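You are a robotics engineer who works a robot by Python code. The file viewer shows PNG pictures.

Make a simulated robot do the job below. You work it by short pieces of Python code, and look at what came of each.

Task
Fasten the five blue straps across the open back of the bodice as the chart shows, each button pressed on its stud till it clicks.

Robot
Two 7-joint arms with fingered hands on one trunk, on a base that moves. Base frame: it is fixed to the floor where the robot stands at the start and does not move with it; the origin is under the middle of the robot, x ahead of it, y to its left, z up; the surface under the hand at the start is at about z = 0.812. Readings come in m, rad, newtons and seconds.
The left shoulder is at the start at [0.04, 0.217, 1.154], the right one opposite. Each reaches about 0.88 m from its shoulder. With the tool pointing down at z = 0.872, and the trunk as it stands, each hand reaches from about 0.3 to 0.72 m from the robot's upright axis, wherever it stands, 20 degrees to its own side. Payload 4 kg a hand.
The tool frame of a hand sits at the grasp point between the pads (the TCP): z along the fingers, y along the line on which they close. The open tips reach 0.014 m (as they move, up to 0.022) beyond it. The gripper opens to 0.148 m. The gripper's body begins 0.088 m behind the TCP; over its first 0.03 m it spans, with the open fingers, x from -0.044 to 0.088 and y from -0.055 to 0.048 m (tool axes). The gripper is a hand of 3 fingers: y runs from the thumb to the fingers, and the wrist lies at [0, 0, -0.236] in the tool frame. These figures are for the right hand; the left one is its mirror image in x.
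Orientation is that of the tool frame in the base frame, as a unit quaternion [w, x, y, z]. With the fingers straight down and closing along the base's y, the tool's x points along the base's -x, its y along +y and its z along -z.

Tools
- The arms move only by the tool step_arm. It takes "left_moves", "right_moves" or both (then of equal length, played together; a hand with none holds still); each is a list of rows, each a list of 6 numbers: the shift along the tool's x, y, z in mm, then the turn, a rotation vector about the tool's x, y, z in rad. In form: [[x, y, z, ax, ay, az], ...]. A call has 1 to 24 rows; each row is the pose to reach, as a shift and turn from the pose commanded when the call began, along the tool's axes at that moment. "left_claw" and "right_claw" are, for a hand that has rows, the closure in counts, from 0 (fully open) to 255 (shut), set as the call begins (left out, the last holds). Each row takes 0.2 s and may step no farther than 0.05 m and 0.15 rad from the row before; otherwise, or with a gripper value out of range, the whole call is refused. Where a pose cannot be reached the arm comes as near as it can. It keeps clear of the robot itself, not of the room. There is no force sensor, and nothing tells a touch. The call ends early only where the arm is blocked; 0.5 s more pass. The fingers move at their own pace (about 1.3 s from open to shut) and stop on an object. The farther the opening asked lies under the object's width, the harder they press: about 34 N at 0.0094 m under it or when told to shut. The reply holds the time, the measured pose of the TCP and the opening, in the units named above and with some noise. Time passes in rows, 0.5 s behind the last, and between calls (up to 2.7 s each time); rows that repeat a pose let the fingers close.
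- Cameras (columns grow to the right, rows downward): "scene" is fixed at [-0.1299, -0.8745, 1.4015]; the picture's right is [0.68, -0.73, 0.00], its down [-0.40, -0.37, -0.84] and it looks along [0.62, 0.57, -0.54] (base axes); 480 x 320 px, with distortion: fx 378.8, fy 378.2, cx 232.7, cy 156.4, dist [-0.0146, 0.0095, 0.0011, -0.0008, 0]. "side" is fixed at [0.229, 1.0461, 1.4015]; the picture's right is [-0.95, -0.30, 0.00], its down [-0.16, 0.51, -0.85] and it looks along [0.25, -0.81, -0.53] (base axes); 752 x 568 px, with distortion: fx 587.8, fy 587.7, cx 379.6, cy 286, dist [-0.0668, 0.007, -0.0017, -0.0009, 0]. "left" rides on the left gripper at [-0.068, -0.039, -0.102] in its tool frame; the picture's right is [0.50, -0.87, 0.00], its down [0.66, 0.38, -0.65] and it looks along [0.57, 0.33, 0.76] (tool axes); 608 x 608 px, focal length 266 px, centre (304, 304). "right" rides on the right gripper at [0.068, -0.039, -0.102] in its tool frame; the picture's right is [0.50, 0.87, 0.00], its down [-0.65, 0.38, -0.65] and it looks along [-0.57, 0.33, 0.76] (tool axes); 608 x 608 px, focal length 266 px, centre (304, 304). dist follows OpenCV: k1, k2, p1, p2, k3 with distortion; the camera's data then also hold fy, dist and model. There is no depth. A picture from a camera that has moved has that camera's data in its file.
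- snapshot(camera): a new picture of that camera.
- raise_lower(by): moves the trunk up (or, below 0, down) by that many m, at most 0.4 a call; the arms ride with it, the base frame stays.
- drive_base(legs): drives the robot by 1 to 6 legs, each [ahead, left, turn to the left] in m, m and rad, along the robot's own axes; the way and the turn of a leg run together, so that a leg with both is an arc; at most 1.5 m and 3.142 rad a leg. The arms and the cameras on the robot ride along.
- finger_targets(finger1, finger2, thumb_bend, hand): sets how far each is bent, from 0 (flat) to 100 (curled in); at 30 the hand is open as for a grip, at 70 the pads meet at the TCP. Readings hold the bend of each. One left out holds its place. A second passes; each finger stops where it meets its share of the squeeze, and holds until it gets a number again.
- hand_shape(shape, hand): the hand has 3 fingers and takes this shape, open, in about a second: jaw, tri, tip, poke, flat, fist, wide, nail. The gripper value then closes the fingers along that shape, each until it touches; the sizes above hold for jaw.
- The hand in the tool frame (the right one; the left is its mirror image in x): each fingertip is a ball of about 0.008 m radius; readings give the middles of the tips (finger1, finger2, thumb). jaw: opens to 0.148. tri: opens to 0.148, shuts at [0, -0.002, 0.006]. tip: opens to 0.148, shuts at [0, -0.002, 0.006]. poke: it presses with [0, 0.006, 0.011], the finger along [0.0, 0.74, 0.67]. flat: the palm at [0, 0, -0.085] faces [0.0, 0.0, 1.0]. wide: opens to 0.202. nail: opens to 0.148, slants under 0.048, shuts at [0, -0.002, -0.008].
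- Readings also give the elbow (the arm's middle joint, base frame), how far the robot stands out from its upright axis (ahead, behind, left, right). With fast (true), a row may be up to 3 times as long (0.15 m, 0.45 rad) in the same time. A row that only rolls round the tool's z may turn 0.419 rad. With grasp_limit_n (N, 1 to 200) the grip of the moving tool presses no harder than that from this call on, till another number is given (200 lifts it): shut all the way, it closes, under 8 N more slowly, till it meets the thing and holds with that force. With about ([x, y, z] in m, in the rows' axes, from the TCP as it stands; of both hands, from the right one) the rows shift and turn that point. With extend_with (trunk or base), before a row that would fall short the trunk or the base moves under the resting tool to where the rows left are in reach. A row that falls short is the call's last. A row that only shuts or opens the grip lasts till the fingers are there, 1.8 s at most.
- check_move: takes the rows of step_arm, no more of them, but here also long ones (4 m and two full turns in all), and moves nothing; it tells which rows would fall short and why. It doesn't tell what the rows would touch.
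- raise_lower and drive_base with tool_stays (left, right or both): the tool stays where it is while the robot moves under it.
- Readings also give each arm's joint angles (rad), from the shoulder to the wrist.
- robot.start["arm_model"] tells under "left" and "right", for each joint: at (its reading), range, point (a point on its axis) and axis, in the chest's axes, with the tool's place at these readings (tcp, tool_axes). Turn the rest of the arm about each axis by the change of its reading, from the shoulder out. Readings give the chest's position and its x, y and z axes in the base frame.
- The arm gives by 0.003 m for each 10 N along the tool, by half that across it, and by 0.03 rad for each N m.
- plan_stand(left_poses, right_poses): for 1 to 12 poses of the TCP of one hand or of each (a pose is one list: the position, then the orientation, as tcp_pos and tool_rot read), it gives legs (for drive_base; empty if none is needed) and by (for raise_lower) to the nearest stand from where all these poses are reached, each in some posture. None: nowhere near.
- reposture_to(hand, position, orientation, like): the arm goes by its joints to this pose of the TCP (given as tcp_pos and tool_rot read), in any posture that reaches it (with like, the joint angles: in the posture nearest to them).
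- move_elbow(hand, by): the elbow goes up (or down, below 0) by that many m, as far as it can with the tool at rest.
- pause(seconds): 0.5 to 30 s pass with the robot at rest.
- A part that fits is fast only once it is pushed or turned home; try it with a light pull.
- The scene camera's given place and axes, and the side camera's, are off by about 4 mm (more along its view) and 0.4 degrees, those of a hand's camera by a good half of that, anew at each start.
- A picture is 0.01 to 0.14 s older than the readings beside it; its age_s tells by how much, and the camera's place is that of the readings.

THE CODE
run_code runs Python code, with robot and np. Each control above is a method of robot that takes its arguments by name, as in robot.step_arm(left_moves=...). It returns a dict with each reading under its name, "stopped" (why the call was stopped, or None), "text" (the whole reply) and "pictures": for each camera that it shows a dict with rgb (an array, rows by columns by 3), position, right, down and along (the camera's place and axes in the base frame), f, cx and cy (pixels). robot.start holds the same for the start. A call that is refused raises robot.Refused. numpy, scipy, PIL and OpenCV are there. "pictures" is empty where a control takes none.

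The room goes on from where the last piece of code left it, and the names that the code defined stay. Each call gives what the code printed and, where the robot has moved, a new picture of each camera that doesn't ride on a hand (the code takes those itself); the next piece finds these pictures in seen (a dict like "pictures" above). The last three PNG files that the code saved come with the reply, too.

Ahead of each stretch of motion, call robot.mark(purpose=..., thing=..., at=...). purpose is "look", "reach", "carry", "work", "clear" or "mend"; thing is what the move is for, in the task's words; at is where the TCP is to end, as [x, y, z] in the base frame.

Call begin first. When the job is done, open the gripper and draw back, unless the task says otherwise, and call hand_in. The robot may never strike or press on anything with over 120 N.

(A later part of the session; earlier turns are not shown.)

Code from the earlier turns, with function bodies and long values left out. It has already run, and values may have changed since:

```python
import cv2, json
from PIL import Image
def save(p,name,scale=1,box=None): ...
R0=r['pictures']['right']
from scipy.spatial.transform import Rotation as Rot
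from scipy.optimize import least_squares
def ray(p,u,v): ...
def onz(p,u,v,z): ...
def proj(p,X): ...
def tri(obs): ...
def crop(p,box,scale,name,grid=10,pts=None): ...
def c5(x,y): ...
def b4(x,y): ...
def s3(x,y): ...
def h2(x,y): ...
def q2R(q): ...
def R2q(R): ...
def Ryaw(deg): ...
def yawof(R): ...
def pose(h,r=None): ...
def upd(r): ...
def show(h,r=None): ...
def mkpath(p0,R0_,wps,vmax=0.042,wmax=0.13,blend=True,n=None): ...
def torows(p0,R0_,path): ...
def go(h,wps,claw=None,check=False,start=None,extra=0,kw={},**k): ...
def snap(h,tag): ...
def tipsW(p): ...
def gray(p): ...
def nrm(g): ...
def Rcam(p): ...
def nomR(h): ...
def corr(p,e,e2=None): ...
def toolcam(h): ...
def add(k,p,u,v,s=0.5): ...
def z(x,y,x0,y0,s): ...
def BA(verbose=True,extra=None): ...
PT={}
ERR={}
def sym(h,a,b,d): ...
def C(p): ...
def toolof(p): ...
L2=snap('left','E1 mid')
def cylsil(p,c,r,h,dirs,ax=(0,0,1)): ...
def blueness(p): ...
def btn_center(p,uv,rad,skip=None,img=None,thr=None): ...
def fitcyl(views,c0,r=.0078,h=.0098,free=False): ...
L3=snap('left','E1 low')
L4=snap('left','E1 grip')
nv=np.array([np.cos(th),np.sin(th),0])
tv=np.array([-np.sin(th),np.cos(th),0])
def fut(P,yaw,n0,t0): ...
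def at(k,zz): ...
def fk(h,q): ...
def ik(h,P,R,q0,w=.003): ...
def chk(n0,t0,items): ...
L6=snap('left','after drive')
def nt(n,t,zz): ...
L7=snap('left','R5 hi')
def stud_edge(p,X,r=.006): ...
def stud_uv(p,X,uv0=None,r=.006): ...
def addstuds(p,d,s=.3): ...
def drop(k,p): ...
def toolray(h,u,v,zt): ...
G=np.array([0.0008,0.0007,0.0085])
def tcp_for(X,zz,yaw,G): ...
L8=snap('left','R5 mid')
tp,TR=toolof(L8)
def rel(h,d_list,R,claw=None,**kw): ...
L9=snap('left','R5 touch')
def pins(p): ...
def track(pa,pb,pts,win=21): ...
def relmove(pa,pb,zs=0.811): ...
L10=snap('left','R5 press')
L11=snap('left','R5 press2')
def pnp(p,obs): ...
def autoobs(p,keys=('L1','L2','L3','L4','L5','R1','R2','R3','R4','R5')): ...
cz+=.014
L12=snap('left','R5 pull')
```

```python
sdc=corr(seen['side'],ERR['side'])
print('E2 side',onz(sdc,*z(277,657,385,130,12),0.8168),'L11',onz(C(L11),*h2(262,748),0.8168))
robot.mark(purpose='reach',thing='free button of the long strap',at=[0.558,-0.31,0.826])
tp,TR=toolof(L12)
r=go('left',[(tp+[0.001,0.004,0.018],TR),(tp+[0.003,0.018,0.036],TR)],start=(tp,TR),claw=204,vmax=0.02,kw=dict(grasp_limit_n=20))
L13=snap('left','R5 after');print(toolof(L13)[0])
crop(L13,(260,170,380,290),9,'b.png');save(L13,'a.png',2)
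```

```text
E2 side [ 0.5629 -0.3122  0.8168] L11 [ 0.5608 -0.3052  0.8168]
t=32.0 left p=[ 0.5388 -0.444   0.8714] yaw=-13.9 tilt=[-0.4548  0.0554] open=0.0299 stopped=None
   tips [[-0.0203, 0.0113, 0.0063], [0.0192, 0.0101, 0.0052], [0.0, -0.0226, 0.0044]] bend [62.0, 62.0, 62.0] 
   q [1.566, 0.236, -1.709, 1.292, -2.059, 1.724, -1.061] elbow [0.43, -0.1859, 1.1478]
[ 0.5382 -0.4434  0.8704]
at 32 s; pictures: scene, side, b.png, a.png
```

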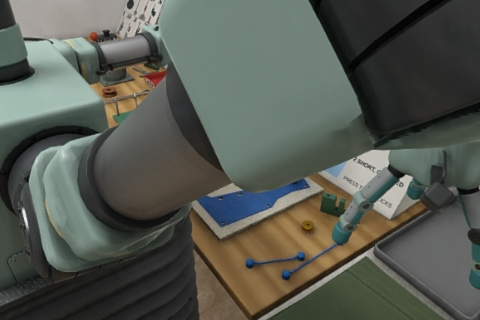

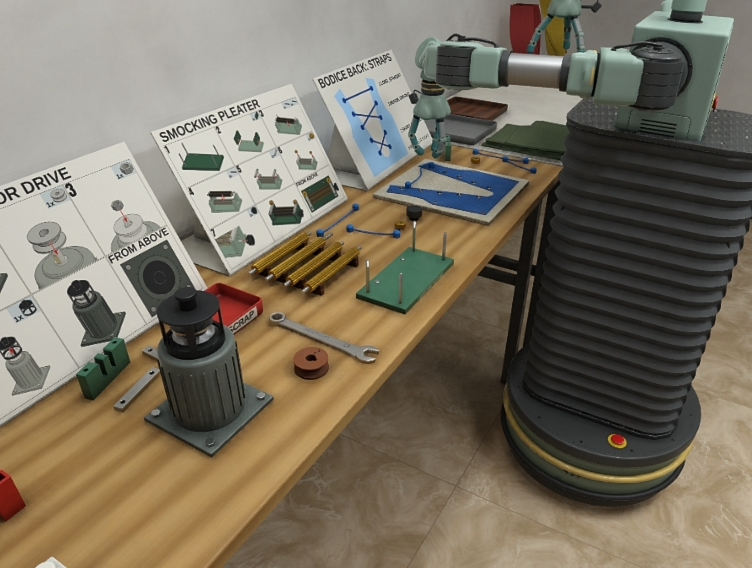

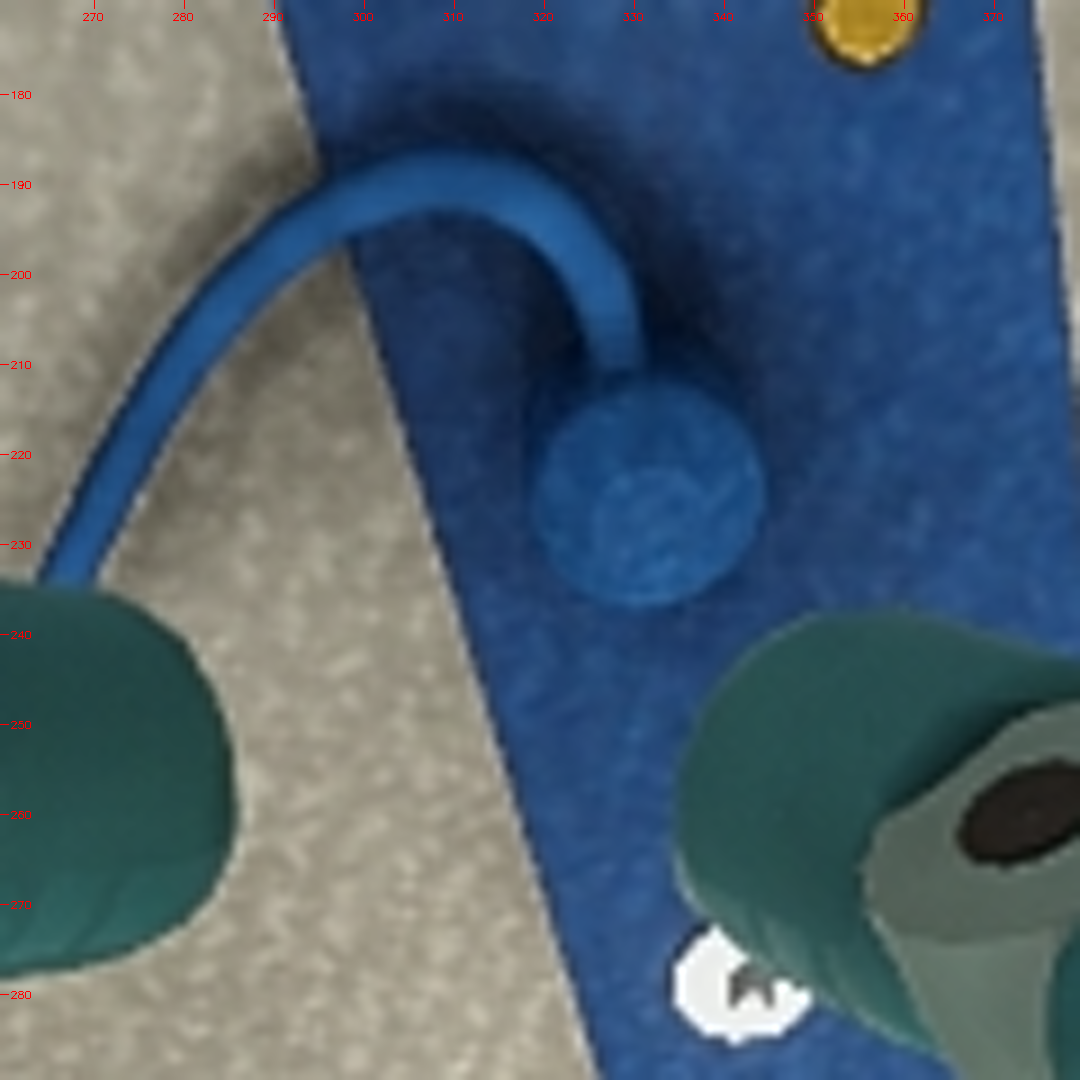

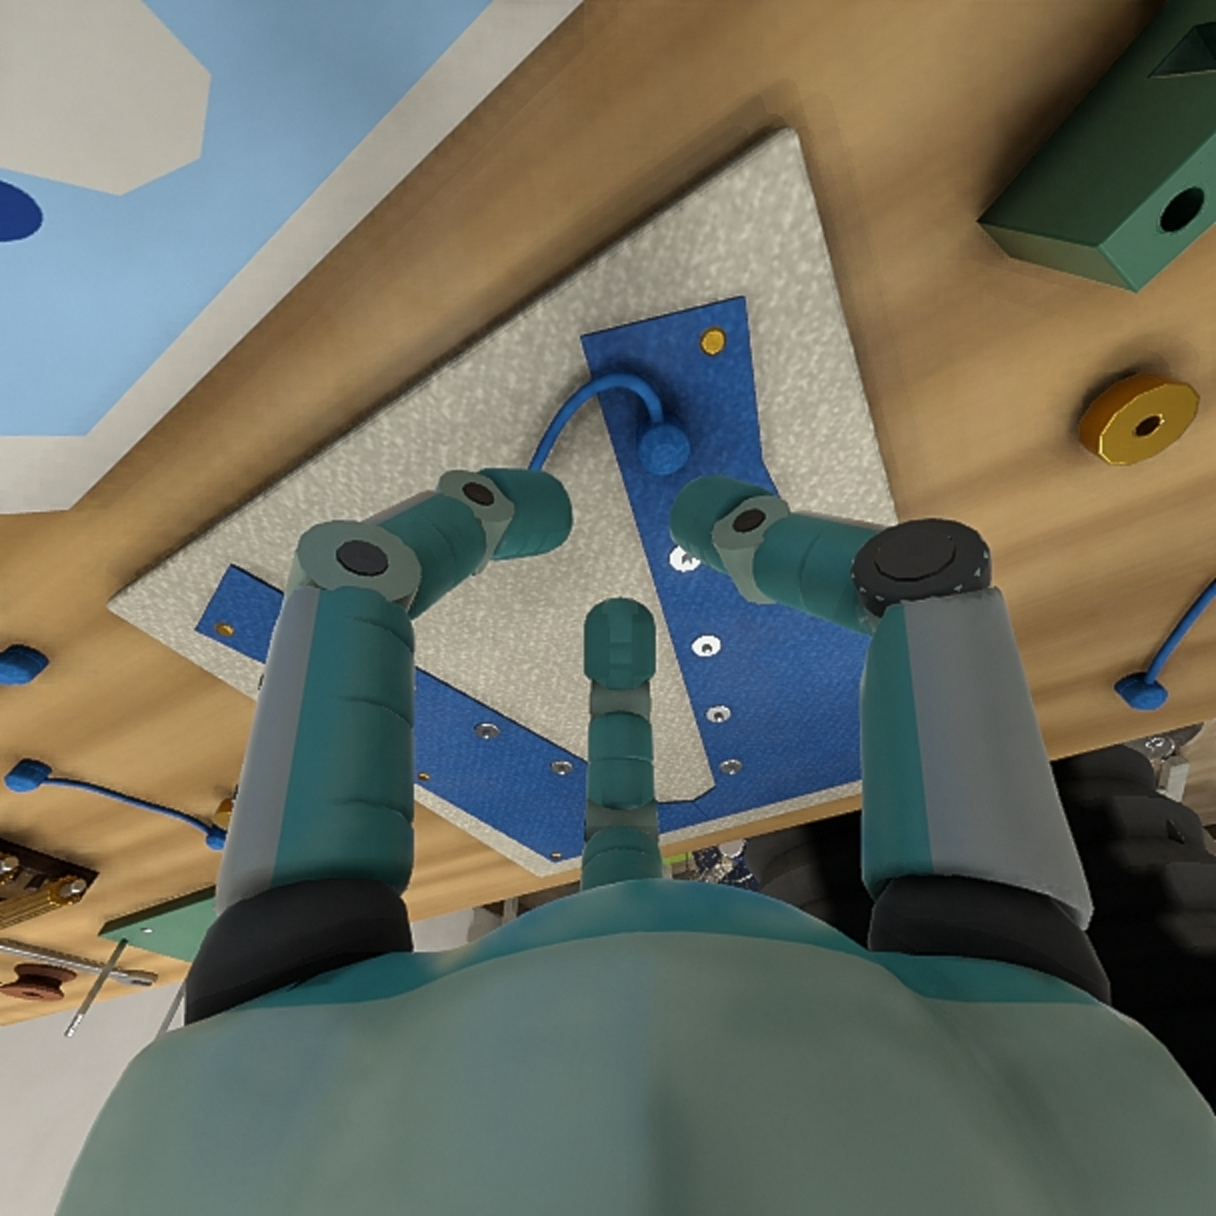

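```python
def axis_z(c,uv,xy):
    o,d=ray(c,*uv);s=((np.array(xy[:2])-o[:2])@d[:2])/(d[:2]@d[:2]);X=o+s*d;return round(X[2],4),round(float(np.linalg.norm(X[:2]-xy[:2]))*1000,2)
o=autoobs(L13);o.update(pinR=h2(713,341),cR1=h2(581,336),cR2=h2(745,296),pinL=h2(225,629))
c13,t_,R_,e=pnp(L13,o);print(list(o),t_,e)
print('seated top',axis_z(c13,z(648,492,260,170,9),PT['R5']),'dome',axis_z(c13,z(653,522,260,170,9),PT['R5']))
print('table top L3',axis_z(C(L3),z(543,475,220,200,6),PT['E1']),'dome',axis_z(C(L3),z(542,506,220,200,6),PT['E1']))
print('table top L2',axis_z(C(L2),z(527,300,220,200,6),PT['E1']),'dome',axis_z(C(L2),z(527,320,220,200,6),PT['E1']),PT['E1'])
print('pin top L7',axis_z(C(L7),z(559,529,220,140,6),PT['R5']))
def ring(c,X,r,n=16):
    t=np.linspace(0,6.283,n,endpoint=False);return proj(c,np.array(X)+r*np.c_[np.cos(t),np.sin(t),0*t])
def enh(p,box,s,pts=None,g=.6):
    q=dict(p);im=p['rgb'][box[1]:box[3],box[0]:box[2]].astype(float);m=np.percentile(im,98)
    q['rgb']=(np.clip(p['rgb']/m,0,1)**g*255).astype(np.uint8);return crop(q,box,s,None,pts=pts)
a=enh(L13,(310,198,355,243),12,ring(c13,PT['R5']+[0,0,.0005],.0077))
b=enh(L3,(287,250,332,295),12)
c=enh(L11,(315,355,365,400),12);d=enh(L11,(85,350,135,395),12)
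Image.fromarray(np.hstack([a,b])).save('a.png');Image.fromarray(np.hstack([c,d])).save('b.png')
crop(seen['side'],(385,130,465,205),12,'c.png')
```

```text
['L2', 'L3', 'R1', 'R2', 'R3', 'pinR', 'cR1', 'cR2', 'pinL'] [ 0.5392 -0.4436  0.8708] [ 0.2 -0.1 -0.1 -0.1  0.   0.2 -0.   0.1  0.1 -0.1 -0.  -0.   0.2  0.2 -0.1 -0.1 -0.1 -0.1]
seated top (np.float64(0.8229), 0.05) dome (np.float64(0.8275), 0.08)
table top L3 (np.float64(0.8095), 0.07) dome (np.float64(0.8138), 0.09)
table top L2 (np.float64(0.8091), 0.04) dome (np.float64(0.813), 0.01) [0.5106 0.4714 0.8053]
pin top L7 (np.float64(0.8163), 0.13)
at 32 s; pictures: a.png, b.png, c.png
```

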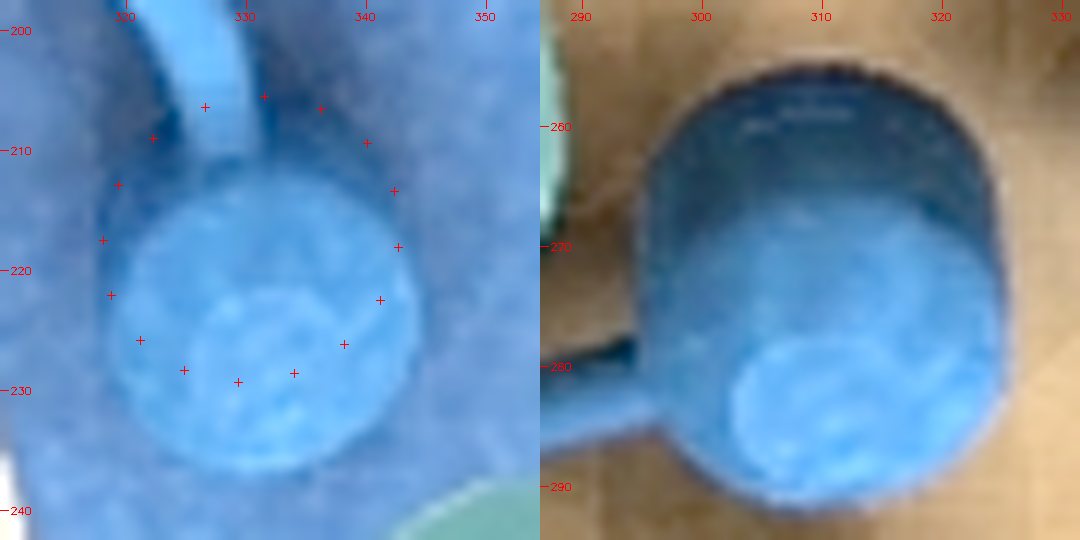

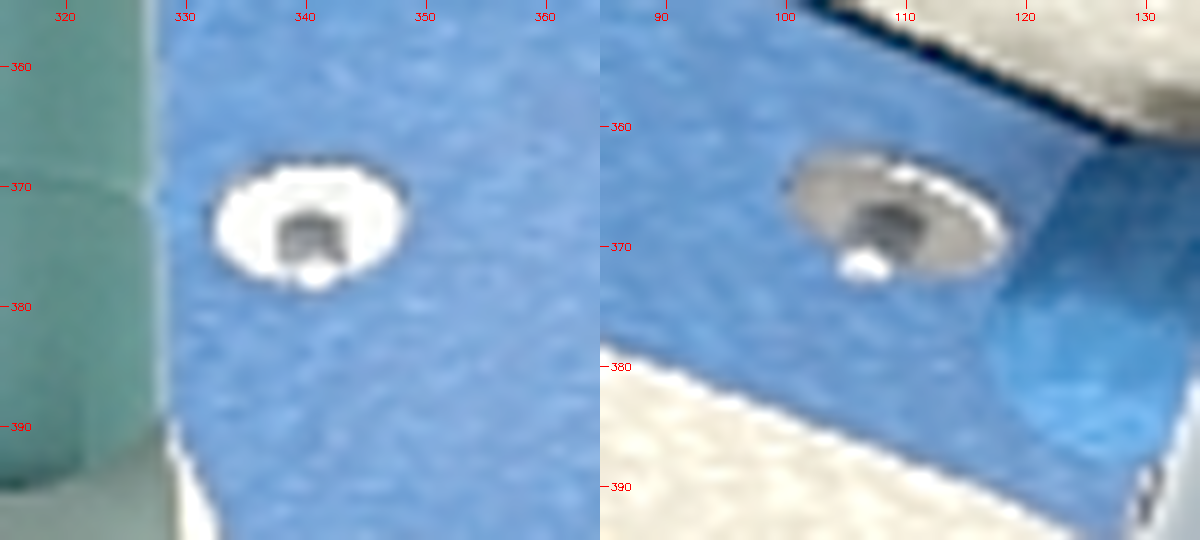

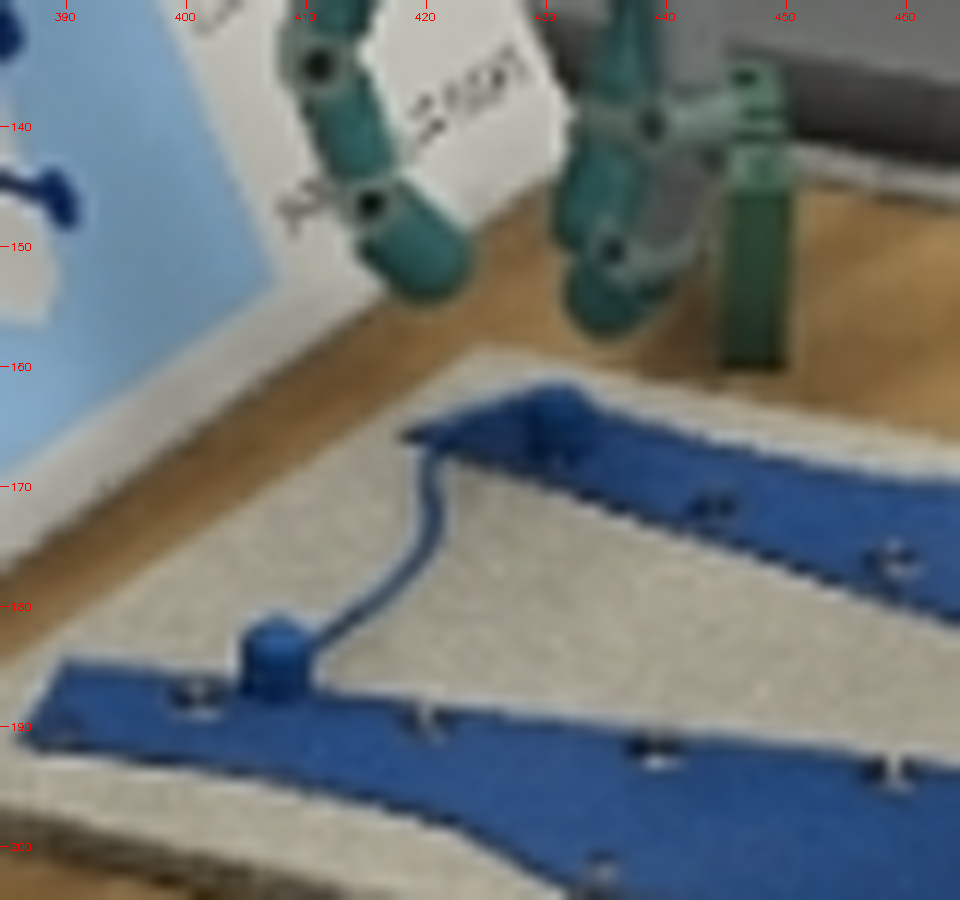

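```python
G0=np.array([0.0007,0.0004,0.0085])
PT['E2b']=np.array([0.562,-0.309,0.817])
r=go('left',[tcp_for(PT['E2b'],0.866,-40,G0)],start=toolof(L13),vmax=0.035)
L14=snap('left','E2 hi');print(toolof(L14)[0])
crop(L14,(240,170,380,290),8,'b.png',pts=[proj(C(L14),PT['E2b']),proj(C(L14),PT['L5'])]);save(L14,'a.png',2)
```

```text
t=33.7 left p=[ 0.5634 -0.308   0.8662] yaw=-39.9 tilt=[0.1859 0.1764] open=0.03 stopped=None
   tips [[-0.0203, 0.0113, 0.0063], [0.0192, 0.0101, 0.0052], [0.0, -0.0226, 0.0044]] bend [62.0, 62.0, 62.0] 
   q [1.613, 0.553, -1.791, 1.487, -2.019, 1.644, -1.606] elbow [0.4195, -0.0709, 1.1534]
[ 0.5619 -0.3085  0.8658]
at 34 s; pictures: scene, side, b.png, a.png
```

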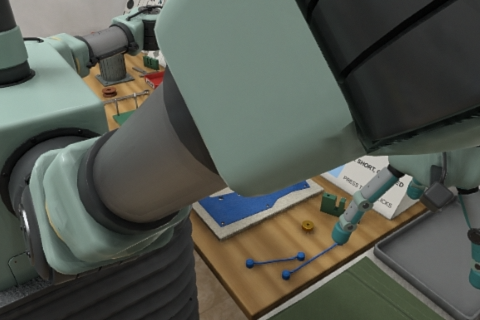

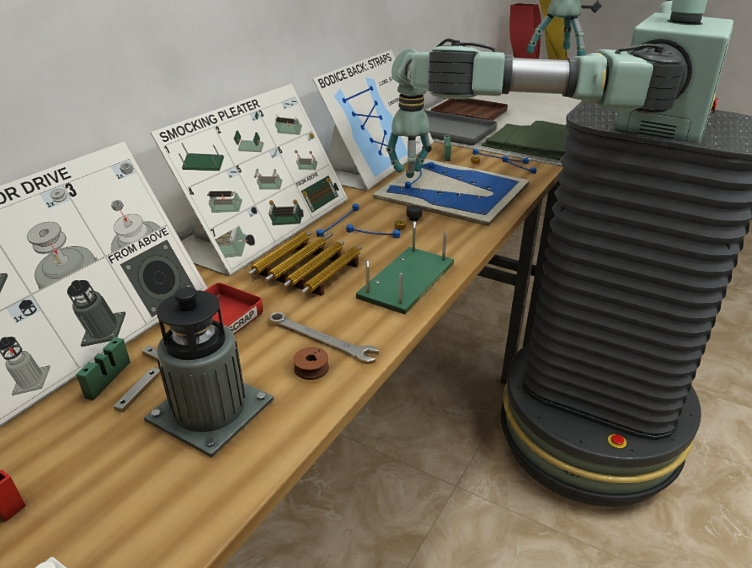

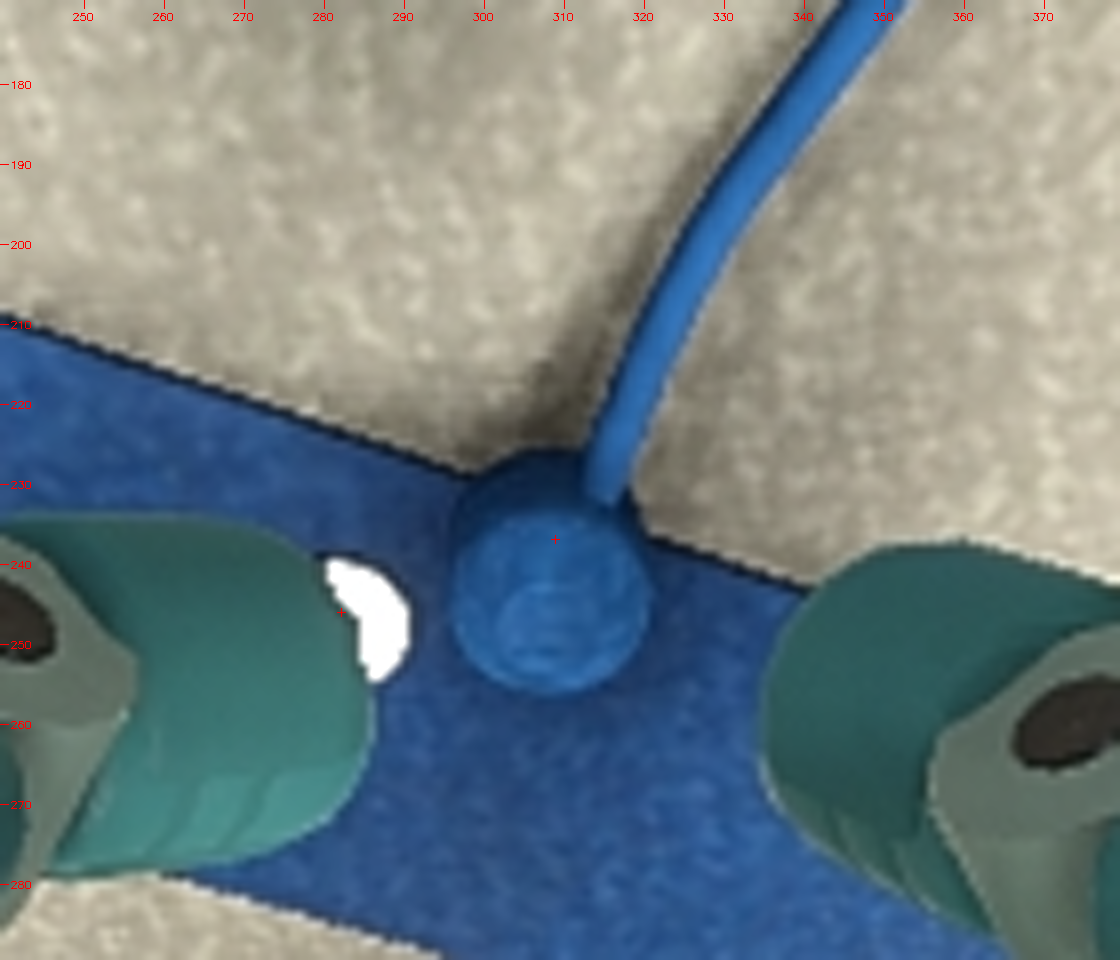

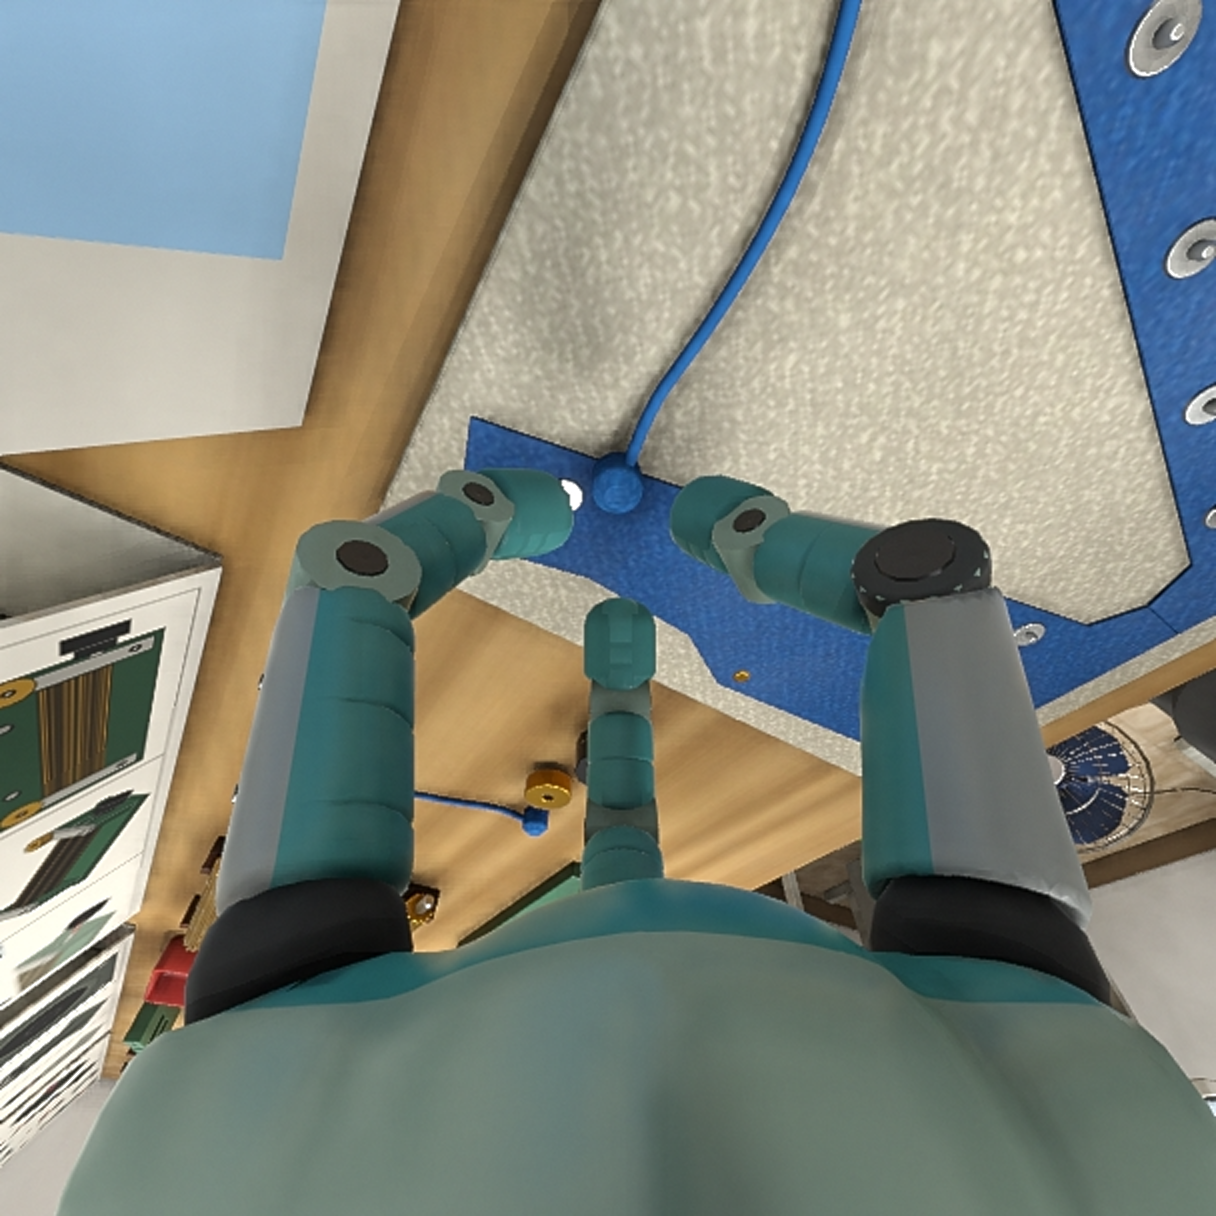

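```python
for k,uv in autoobs(L13).items():add(k,L13,*uv,.3)
for k,uv in dict(pinR=h2(713,341),cR1=h2(581,336),cR2=h2(745,296),pinL=h2(225,629)).items():add(k,L13,*uv,.4)
addstuds(L14,dict(R4=h2(1166,35),R3=h2(1193,249),L1=h2(1030,635)),.5)
add('cL1',L14,*h2(471,416));add('cL1',L13,*h2(231,564));add('cL1',L7,*h2(238,567));add('cL1',L8,*h2(183,619));add('cL1',R0,*b4(500,696),.7)
add('pinM',L14,*h2(741,676));add('pinM',L6,*h2(934,108));add('pinM',R0,*b4(796,549));add('pinM',L13,*h2(424,776))
add('C1',L14,*h2(535,822),.8)
BA(['L1','L2','L3','L4','L5','R1','R2','R3','R4','R5','cL1','pinM','E1','C1'])
X=onz(C(L14),*z(551,601,240,170,8),0.8211);print(X,onz(C(L14),*z(549,627,240,170,8),0.8252),toolof(L14)[0])
print(toolray('left',308.6,276.4,.0085))
```

```text
R4 (array([581.3336,  16.7235]), np.float64(0.00630526777054303), 30, np.float64(0.03295509842201998)) [ 3.6942 -5.4738]
R3 (array([597.1306, 124.3996]), np.float64(0.006301761322077488), 30, np.float64(0.1052223848971032)) [ 2.6551 -3.0674]
L1 (array([512.8931, 317.1052]), np.float64(0.006800944865041847), 31, np.float64(0.13881805150833554)) [ 0.8946 -0.5868]
cost 90.11651125236297 n 420 fo [ 0.0026 -0.0014]
left [-2.2594  1.7729 -2.3611 -1.6116 -0.3453 -5.3739] +- [0.2564 0.6859 1.5654 1.9084 1.4646 1.1763]
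right [ 3.7287 -0.0548  1.0227  0.4861 -0.985   3.725 ] +- [1.5294 1.6456 1.3234 3.1363 2.4886 2.2825]
scene [-1.1113  4.4878 -1.54   -6.8583 -5.0968  3.0857] +- [2.9839 3.4992 3.6698 3.3616 2.7712 3.3195]
side [ 5.0455 -0.1919  7.0844 -7.9304  5.0114  4.3816] +- [3.0852 3.17   3.9307 2.5814 2.615  3.3579]
R1 [ 0.3655 -0.3665  0.8128] +- [0.9 0.9 1.5] [(-0.2, -0.2), (0.1, -0.3), (0.1, 0.4), (-0.1, -0.1), (-0.0, -0.1), (0.0, 0.2)]
R2 [ 0.4083 -0.3892  0.8131] +- [0.9 0.8 1.5] [(-0.1, 0.1), (0.0, -0.2), (-0.1, 0.4), (-0.0, 0.0), (0.0, -0.1), (-0.0, 0.2)]
R3 [ 0.4505 -0.4136  0.8131] +- [0.8 0.8 1.5] [(0.1, -0.1), (-0.1, 0.1), (-0.1, 0.4), (-0.1, 0.0), (0.0, 0.0), (-0.0, -0.0), (0.0, -0.1)]
R4 [ 0.4936 -0.4361  0.8137] +- [0.8 0.8 1.6] [(0.2, 0.1), (-0.0, 0.1), (-0.3, 0.1), (0.0, -0.0)]
R5 [ 0.5363 -0.4603  0.8139] +- [0.8 0.8 1.7] [(0.0, 0.2), (0.2, 0.2), (0.2, 0.1), (0.1, 0.0), (-0.2, -0.0)]
L1 [ 0.3815 -0.3002  0.8134] +- [0.8 0.9 1.5] [(-0.0, 0.1), (0.1, 0.1), (-0.1, 0.3), (-0.0, -0.0), (0.1, 0.0), (-0.0, 0.1)]
L2 [ 0.4297 -0.2996  0.8131] +- [0.8 0.9 1.5] [(-0.0, 0.1), (0.2, 0.2), (0.0, 0.1), (-0.1, -0.1), (-0.0, 0.1), (-0.0, -0.0), (0.1, 0.0)]
L3 [ 0.4787 -0.2973  0.8137] +- [0.8 1.  1.5] [(-0.1, 0.2), (0.1, -0.0), (-0.2, -0.3), (0.0, 0.2), (0.2, -0.2), (-0.1, -0.0)]
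L4 [ 0.527  -0.2973  0.8136] +- [1.3 1.2 2. ] [(-0.1, -0.0), (0.1, 0.2), (0.0, -0.2)]
L5 [ 0.5758 -0.2952  0.8141] +- [0.7 1.1 1.6] [(0.1, -0.1), (0.1, -0.2), (-0.2, 0.1), (0.0, -0.1), (-0.0, 0.1)]
C1 [ 0.5253 -0.0661  0.8069] +- [0.9 1.  1.6] [(-0.1, -0.4), (-0.3, -0.6), (0.2, 0.3), (-0.5, -0.2), (0.4, 0.1), (0.8, -0.4), (-0.3, -0.1)]
E1 [0.5112 0.4709 0.8064] +- [0.9 0.8 1.8] [(0.0, 0.4), (-0.1, 0.2), (-0.0, -0.1), (0.1, 0.0), (-0.1, 0.0)]
cL1 [ 0.6096 -0.31    0.8123] +- [0.7 1.  1.6] [(0.1, 0.0), (0.7, -0.1), (-0.3, 0.1), (-0.5, -0.1), (0.2, -0.1)]
pinM [ 0.4768 -0.2371  0.8129] +- [0.8 0.9 1.5] [(0.0, -0.1), (0.1, 0.1), (0.1, 0.2), (-0.0, -0.0)]
[ 0.5613 -0.3068  0.8211] [ 0.5615 -0.3068  0.8252] [ 0.5618 -0.309   0.8657]
[0.0007 0.0007 0.0085]
at 34 s; pictures: none, as the robot has not moved
```

```python
ZT=PT['E1'][2]-.005;ZC=np.mean([PT[k][2] for k in('cL1','cR1','cR2')]);print(ZT,ZC)
gz=toolof(L4)[0][2]-PT['E1'][2];G=toolray('left',308.6,276.4,gz);print('G',G)
o=autoobs(L9);o.update(pinR=z(781,268,250,190,9),cR1=z(73,240,250,190,9),cR2=z(942,45,250,190,9))
c,t_,R_,e=pnp(L9,o);print('check L9',t_,t_+R_.apply(G),PT['R5'])
X=onz(C(L14),*z(551,601,240,170,8),ZC+.009);print(X)
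GC=np.array([0.0003,0.0003,0])
tp,TR=toolof(L14);tg=tcp_for(X,0.8255,-40,GC)
r=go('left',[(tg[0]+[0,0,.012],tg[1]),tg],start=(tp,TR),vmax=0.014)
L15=snap('left','E2 low');print(toolof(L15)[0])
crop(L15,(250,210,370,330),8,'b.png',pts=[proj(C(L15),X),proj(C(L15),PT['L5'])])
```

```text
0.8013898464066884 0.8121708808386531
G [-0.0001  0.0002  0.0071]
check L9 [ 0.5367 -0.4609  0.829 ] [ 0.5369 -0.4607  0.8219] [ 0.5363 -0.4603  0.8139]
[ 0.5613 -0.3068  0.8212]
t=35.1 left p=[ 0.5634 -0.3062  0.8289] yaw=-39.9 tilt=[-0.0782 -0.2155] open=0.03 stopped=None
   tips [[-0.0203, 0.0113, 0.0063], [0.0192, 0.0101, 0.0052], [0.0, -0.0226, 0.0044]] bend [62.0, 62.0, 62.0] 
   q [1.543, 0.548, -1.796, 1.456, -2.037, 1.581, -1.593] elbow [0.4187, -0.0732, 1.1346]
[ 0.5627 -0.307   0.8286]
at 35 s; pictures: scene, side, b.png
```

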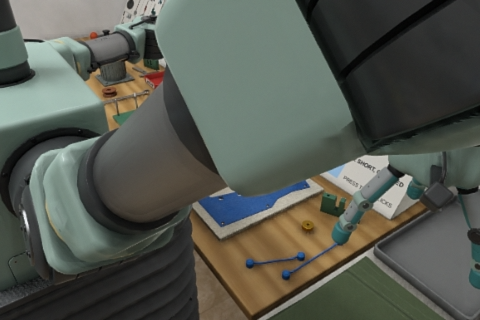

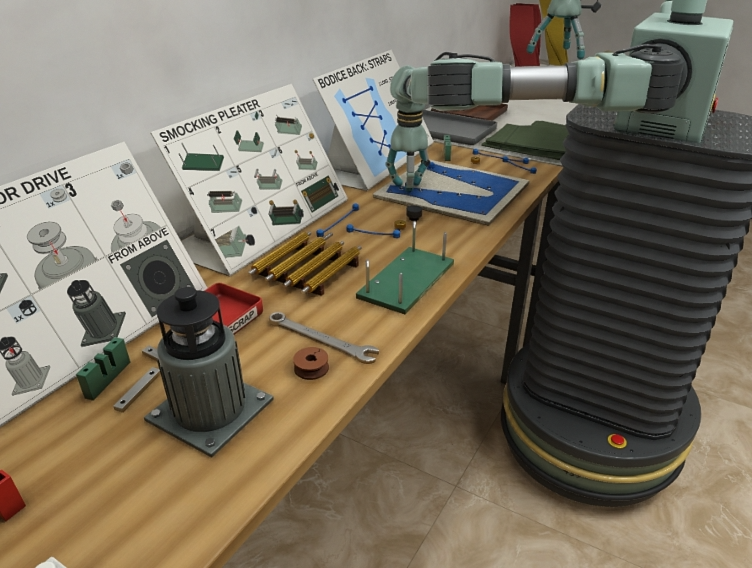

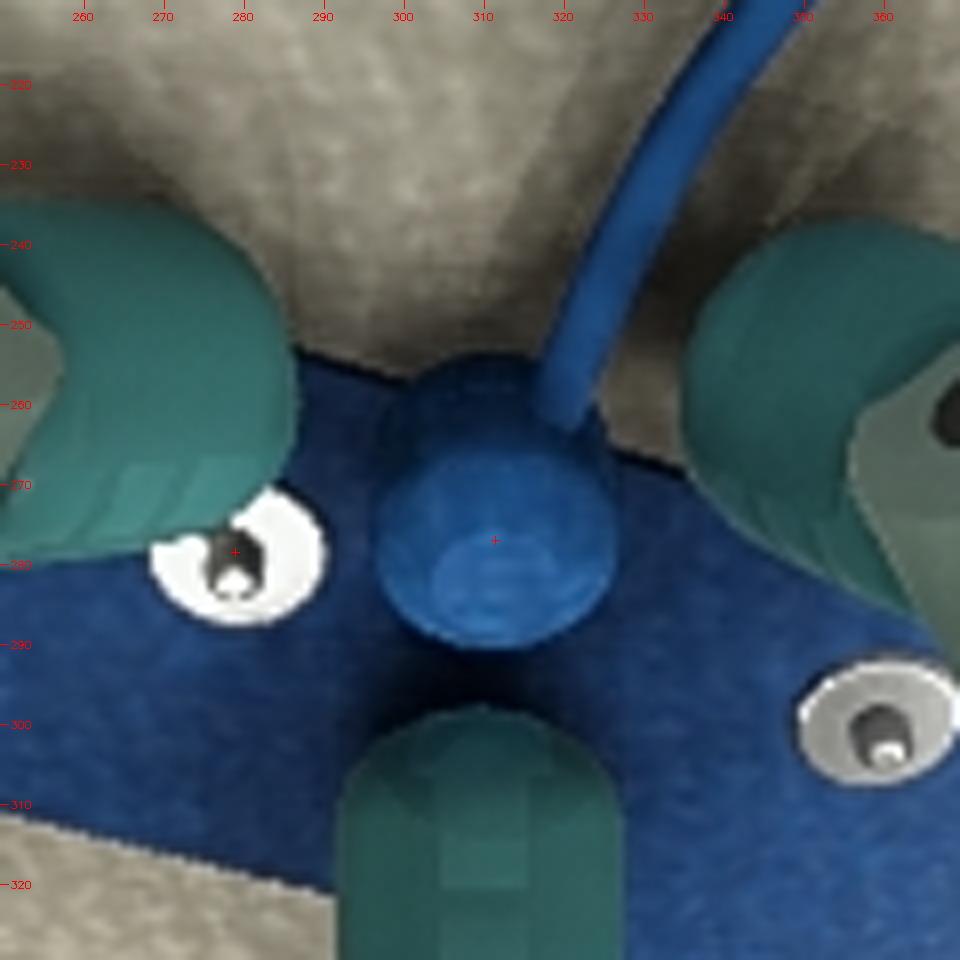

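```python
box=(225,225,400,350)
a=crop(L14,box,6,None);b=crop(L15,box,6,None)
ga=cv2.cvtColor(a,cv2.COLOR_RGB2GRAY).astype(float);gb=cv2.cvtColor(b,cv2.COLOR_RGB2GRAY).astype(float)
Image.fromarray(np.dstack([np.clip(ga/ga.mean()*110,0,255),np.clip(gb/gb.mean()*110,0,255),np.clip(gb/gb.mean()*110,0,255)]).astype(np.uint8)).save('a.png')
o=autoobs(L15);print(o)
save(L15,'b.png',2)
```

```text
{'L1': array([546.0743, 350.6963]), 'L4': array([359.6161, 299.7049]), 'L5': array([279.1664, 278.8997])}
at 35 s; pictures: a.png, b.png
```

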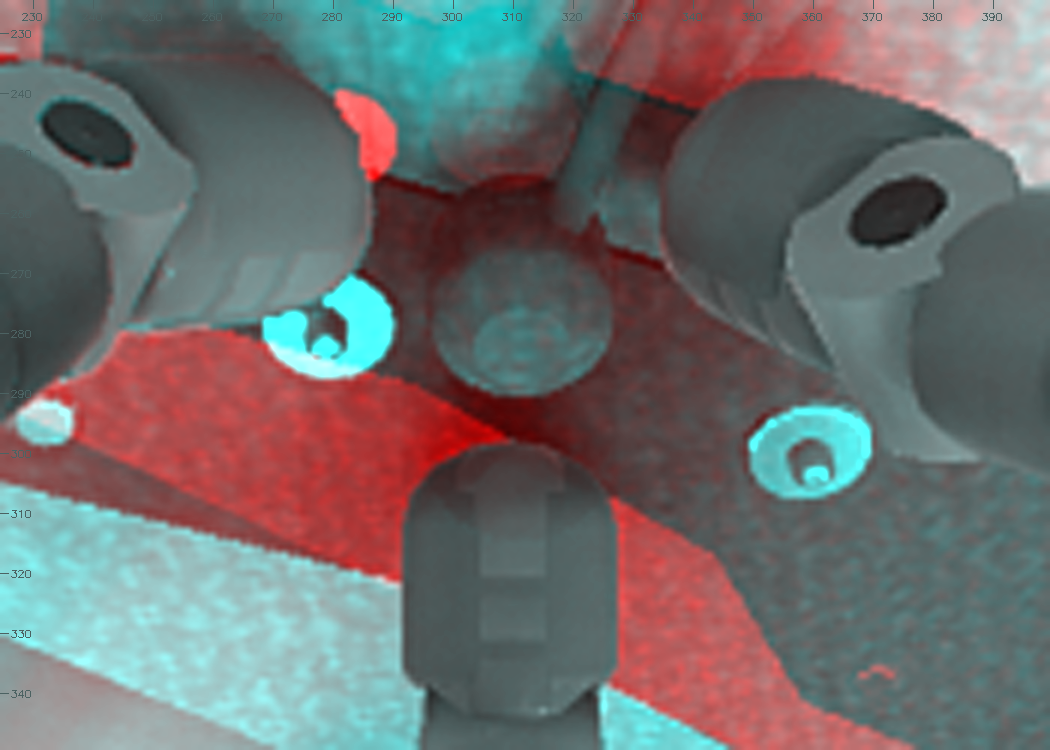

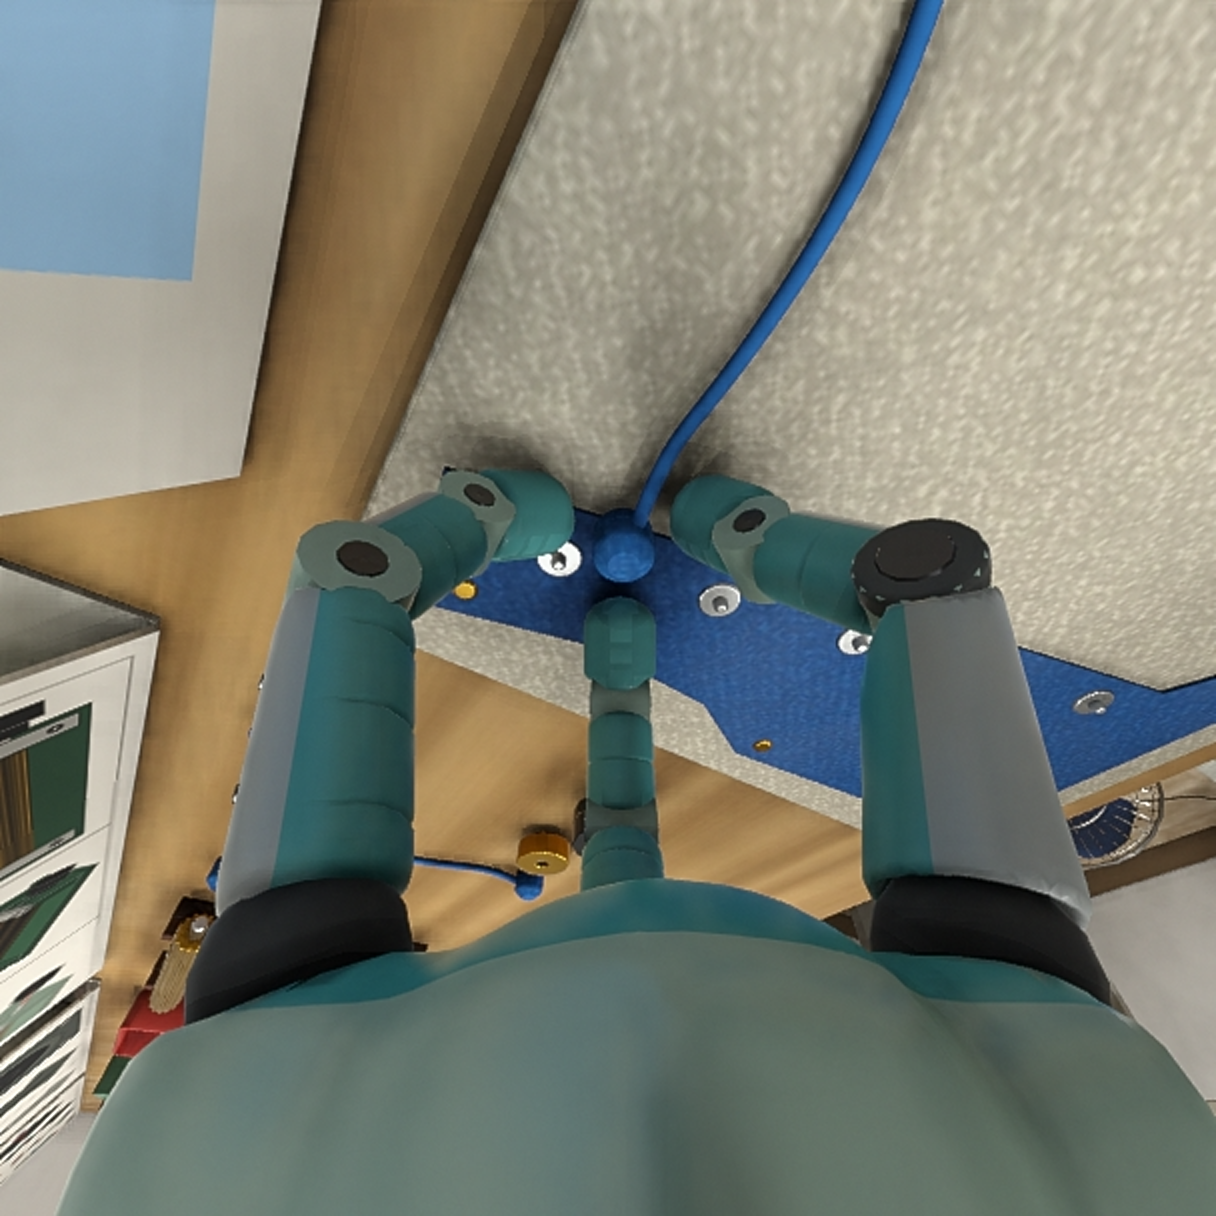

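```python
for k,uv in o.items():add(k,L15,*uv,.3)
add('pinL',L15,*h2(465,590),.4);add('pinM',L15,*h2(762,745),.4);add('C1',L15,*h2(529,885),.8)
add('E2top',L14,*z(551,601,240,170,8),.3);add('E2top',L15,*z(496,549,250,210,8),.3)
add('E1top',L2,*z(527,300,220,200,6),.3);add('E1top',L3,*z(543,475,220,200,6),.3)
BA(['L4','L5','R5','cL1','cR1','cR2','pinM','E1','C1','E2top','E1top'])
for p in (L3,L4,L14,L15):print(toolof(p)[0],p['tcp'],p.get('noise'))
```

```text
cost 91.84708408043713 n 446 fo [ 0.0026 -0.0014]
left [-2.2772  1.7952 -2.2559 -1.4973 -0.291  -5.3128] +- [0.2542 0.6797 1.4419 1.8221 1.4377 1.1566]
right [ 3.8224 -0.2074  1.0638  0.354  -0.9324  3.3938] +- [1.4926 1.6172 1.2938 3.1162 2.4947 2.255 ]
scene [-1.2068  4.7385 -1.4283 -6.7017 -5.104   2.8045] +- [2.9652 3.508  3.6566 3.3554 2.763  3.2976]
side [ 5.157  -0.167   6.8566 -8.0311  4.9571  4.3207] +- [3.0764 3.1238 3.9117 2.5479 2.6006 3.295 ]
R5 [ 0.5363 -0.4602  0.8138] +- [0.7 0.7 1.6] [(0.0, 0.2), (0.2, 0.1), (0.1, 0.1), (0.1, 0.0), (-0.2, -0.0)]
L4 [ 0.527  -0.2969  0.8137] +- [0.7 0.9 1.5] [(0.1, 0.2), (0.1, 0.1), (-0.1, -0.3), (0.0, -0.0)]
L5 [ 0.5756 -0.2949  0.8139] +- [0.6 0.9 1.5] [(0.2, -0.1), (0.1, -0.1), (-0.3, 0.1), (-0.0, -0.1), (-0.0, 0.1), (0.0, -0.1)]
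C1 [ 0.5253 -0.0661  0.8069] +- [0.7 1.  1.5] [(-0.1, -0.4), (-0.3, -0.7), (0.2, 0.4), (-0.5, -0.2), (0.4, 0.2), (0.8, -0.4), (-0.3, -0.0), (-0.1, -0.1)]
E1 [0.5112 0.471  0.8063] +- [0.8 0.8 1.7] [(0.0, 0.4), (-0.1, 0.2), (-0.0, -0.1), (0.1, 0.0), (-0.1, 0.0)]
cR1 [ 0.5735 -0.4621  0.8121] +- [0.6 0.8 1.9] [(-0.2, 0.2), (0.2, -0.2), (0.0, 0.2), (-0.0, 0.0)]
cR2 [ 0.5501 -0.5011  0.8121] +- [0.7 0.7 1.9] [(-0.0, 0.3), (0.1, 0.0), (-0.3, -0.2), (-0.1, -0.2)]
cL1 [ 0.6096 -0.3101  0.8123] +- [0.6 1.  1.5] [(0.2, 0.0), (0.6, -0.1), (-0.3, 0.1), (-0.6, -0.1), (0.2, -0.1)]
pinM [ 0.4768 -0.2371  0.8127] +- [0.6 0.9 1.4] [(-0.1, -0.1), (0.0, 0.1), (0.0, 0.2), (-0.1, -0.2), (0.1, 0.1)]
E2top [ 0.5622 -0.3088  0.8251] +- [0.8 1.7 2.9] [(-0.1, 0.0), (0.1, -0.0)]
E1top [0.5119 0.4703 0.8118] +- [1.2 1.2 2.5] [(0.0, -0.0), (-0.0, 0.0)]
[0.511  0.4717 0.8146] [0.5117 0.4726 0.8147] [ 0.0001  0.0003  0.     -0.0001 -0.0001  0.0002]
[0.5111 0.4713 0.8135] [0.5111 0.4718 0.8136] None
[ 0.5619 -0.3091  0.8657] [ 0.5634 -0.308   0.8662] [ 0.0002 -0.0005 -0.0002  0.0005  0.0002 -0.0001]
[ 0.5628 -0.3071  0.8286] [ 0.5634 -0.3062  0.8289] [-0.0001 -0.     -0.0001 -0.0001 -0.0002  0.0005]
at 35 s; pictures: none, as the robot has not moved
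```

```python
o=autoobs(L11);o.update(pinR=h2(673,441),cR1=h2(513,437),cR2=h2(708,393),cL1=h2(134,669),pinL=h2(135,731))
c11,t_,R_,e=pnp(L11,o);print(t_,e)
ims=[]
for zb in (0.8122,0.815):
    X=onz(C(L15),*z(496,549,250,210,8),zb+.009)
    pts=np.vstack([ring(c11,X,.0077,24),ring(c11,X-[0,0,.009],.0077,24)])
    ims.append(enh(L11,(98,352,142,396),13,pts))
Image.fromarray(np.hstack(ims)).save('a.png')
ims=[]
for p,uv,zb in ((L15,z(496,549,250,210,8),.8122),(L15,z(496,549,250,210,8),.815),(L3,z(543,475,220,200,6),ZT)):
    X=onz(C(p),*uv,zb+.009);pts=np.vstack([ring(C(p),X,.0077,24),ring(C(p),X-[0,0,.009],.0077,24)])
    ims.append(enh(p,(290,250,332,295),11,pts))
Image.fromarray(np.hstack(ims)).save('b.png')
```

```text
[ 0.5364 -0.4611  0.8273] [-0.  -0.1 -0.1 -0.  -0.1  0.   0.   0.1  0.1 -0.  -0.4  0.4  0.  -0.2  0.2 -0.1 -0.1 -0.2  0.3  0.3]
at 35 s; pictures: a.png, b.png
```

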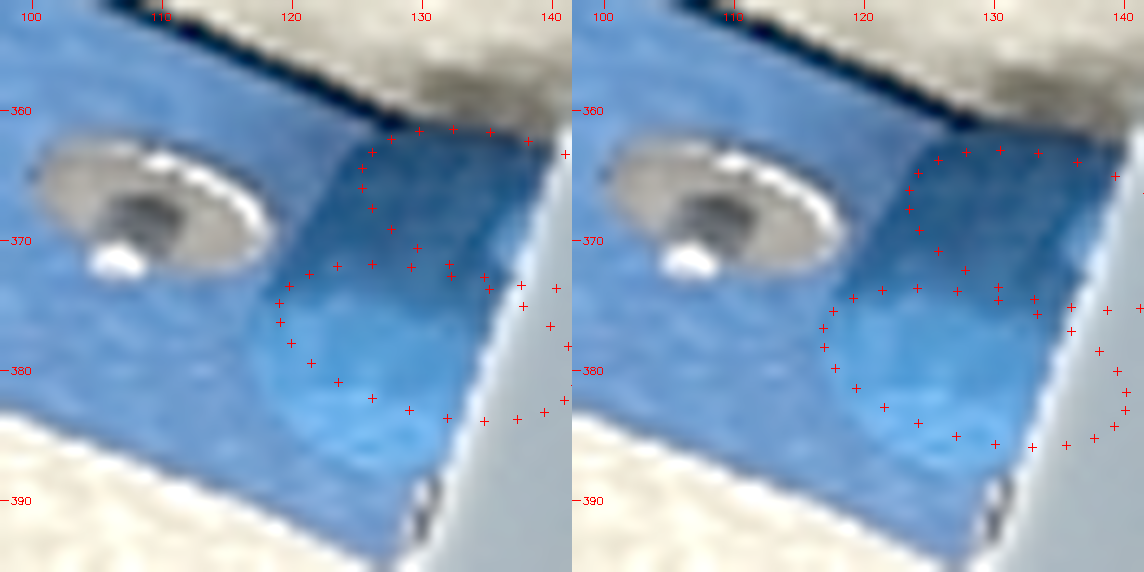

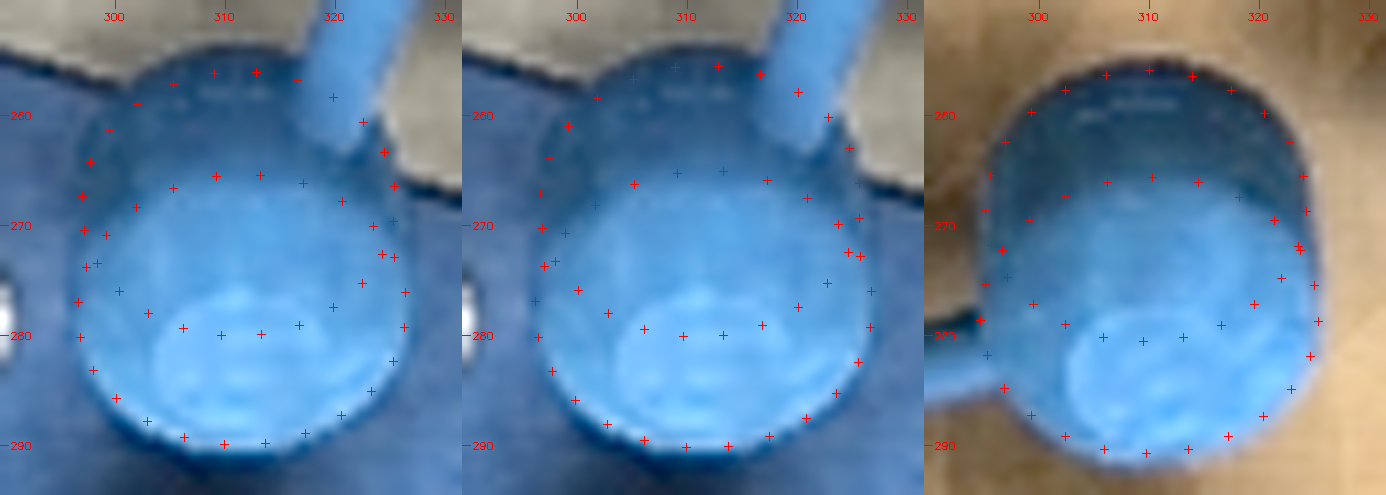

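```python
X=onz(C(L15),*z(496,549,250,210,8),0.824);tp,TR=toolof(L15);print(X,tp,TR.inv().apply(X-tp))
tp3,TR3=toolof(L3);print('E1 top in tool',TR3.inv().apply(onz(C(L3),*z(543,475,220,200,6),.8104)-tp3))
d=np.r_[(X-tp)[:2]*.7,0.0043]
r=rel('left',[d*.7,d,d,d],TR,claw=255,grasp_limit_n=20)
L16=snap('left','E2 grip');print(toolof(L16)[0])
crop(L16,(250,210,370,330),8,'b.png',pts=[proj(C(L16),X),proj(C(L16),PT['L5'])])
```

```text
[ 0.5619 -0.3081  0.824 ] [ 0.5628 -0.3071  0.8286] [ 0.     -0.0013  0.0046]
E1 top in tool [-0.0003 -0.0007  0.0042]
t=36.4 left p=[ 0.5617 -0.3084  0.8331] yaw=-39.9 tilt=[-0.1468 -0.0686] open=0.0112 stopped=None
   tips [[-0.0097, 0.0056, 0.0058], [0.0105, 0.0053, 0.0053], [-0.0002, -0.0126, 0.0046]] bend [68.0, 68.0, 66.0] 
   q [1.548, 0.548, -1.796, 1.464, -2.033, 1.587, -1.59] elbow [0.4204, -0.0717, 1.1374]
[ 0.5607 -0.3089  0.8325]
at 36 s; pictures: scene, side, b.png
```

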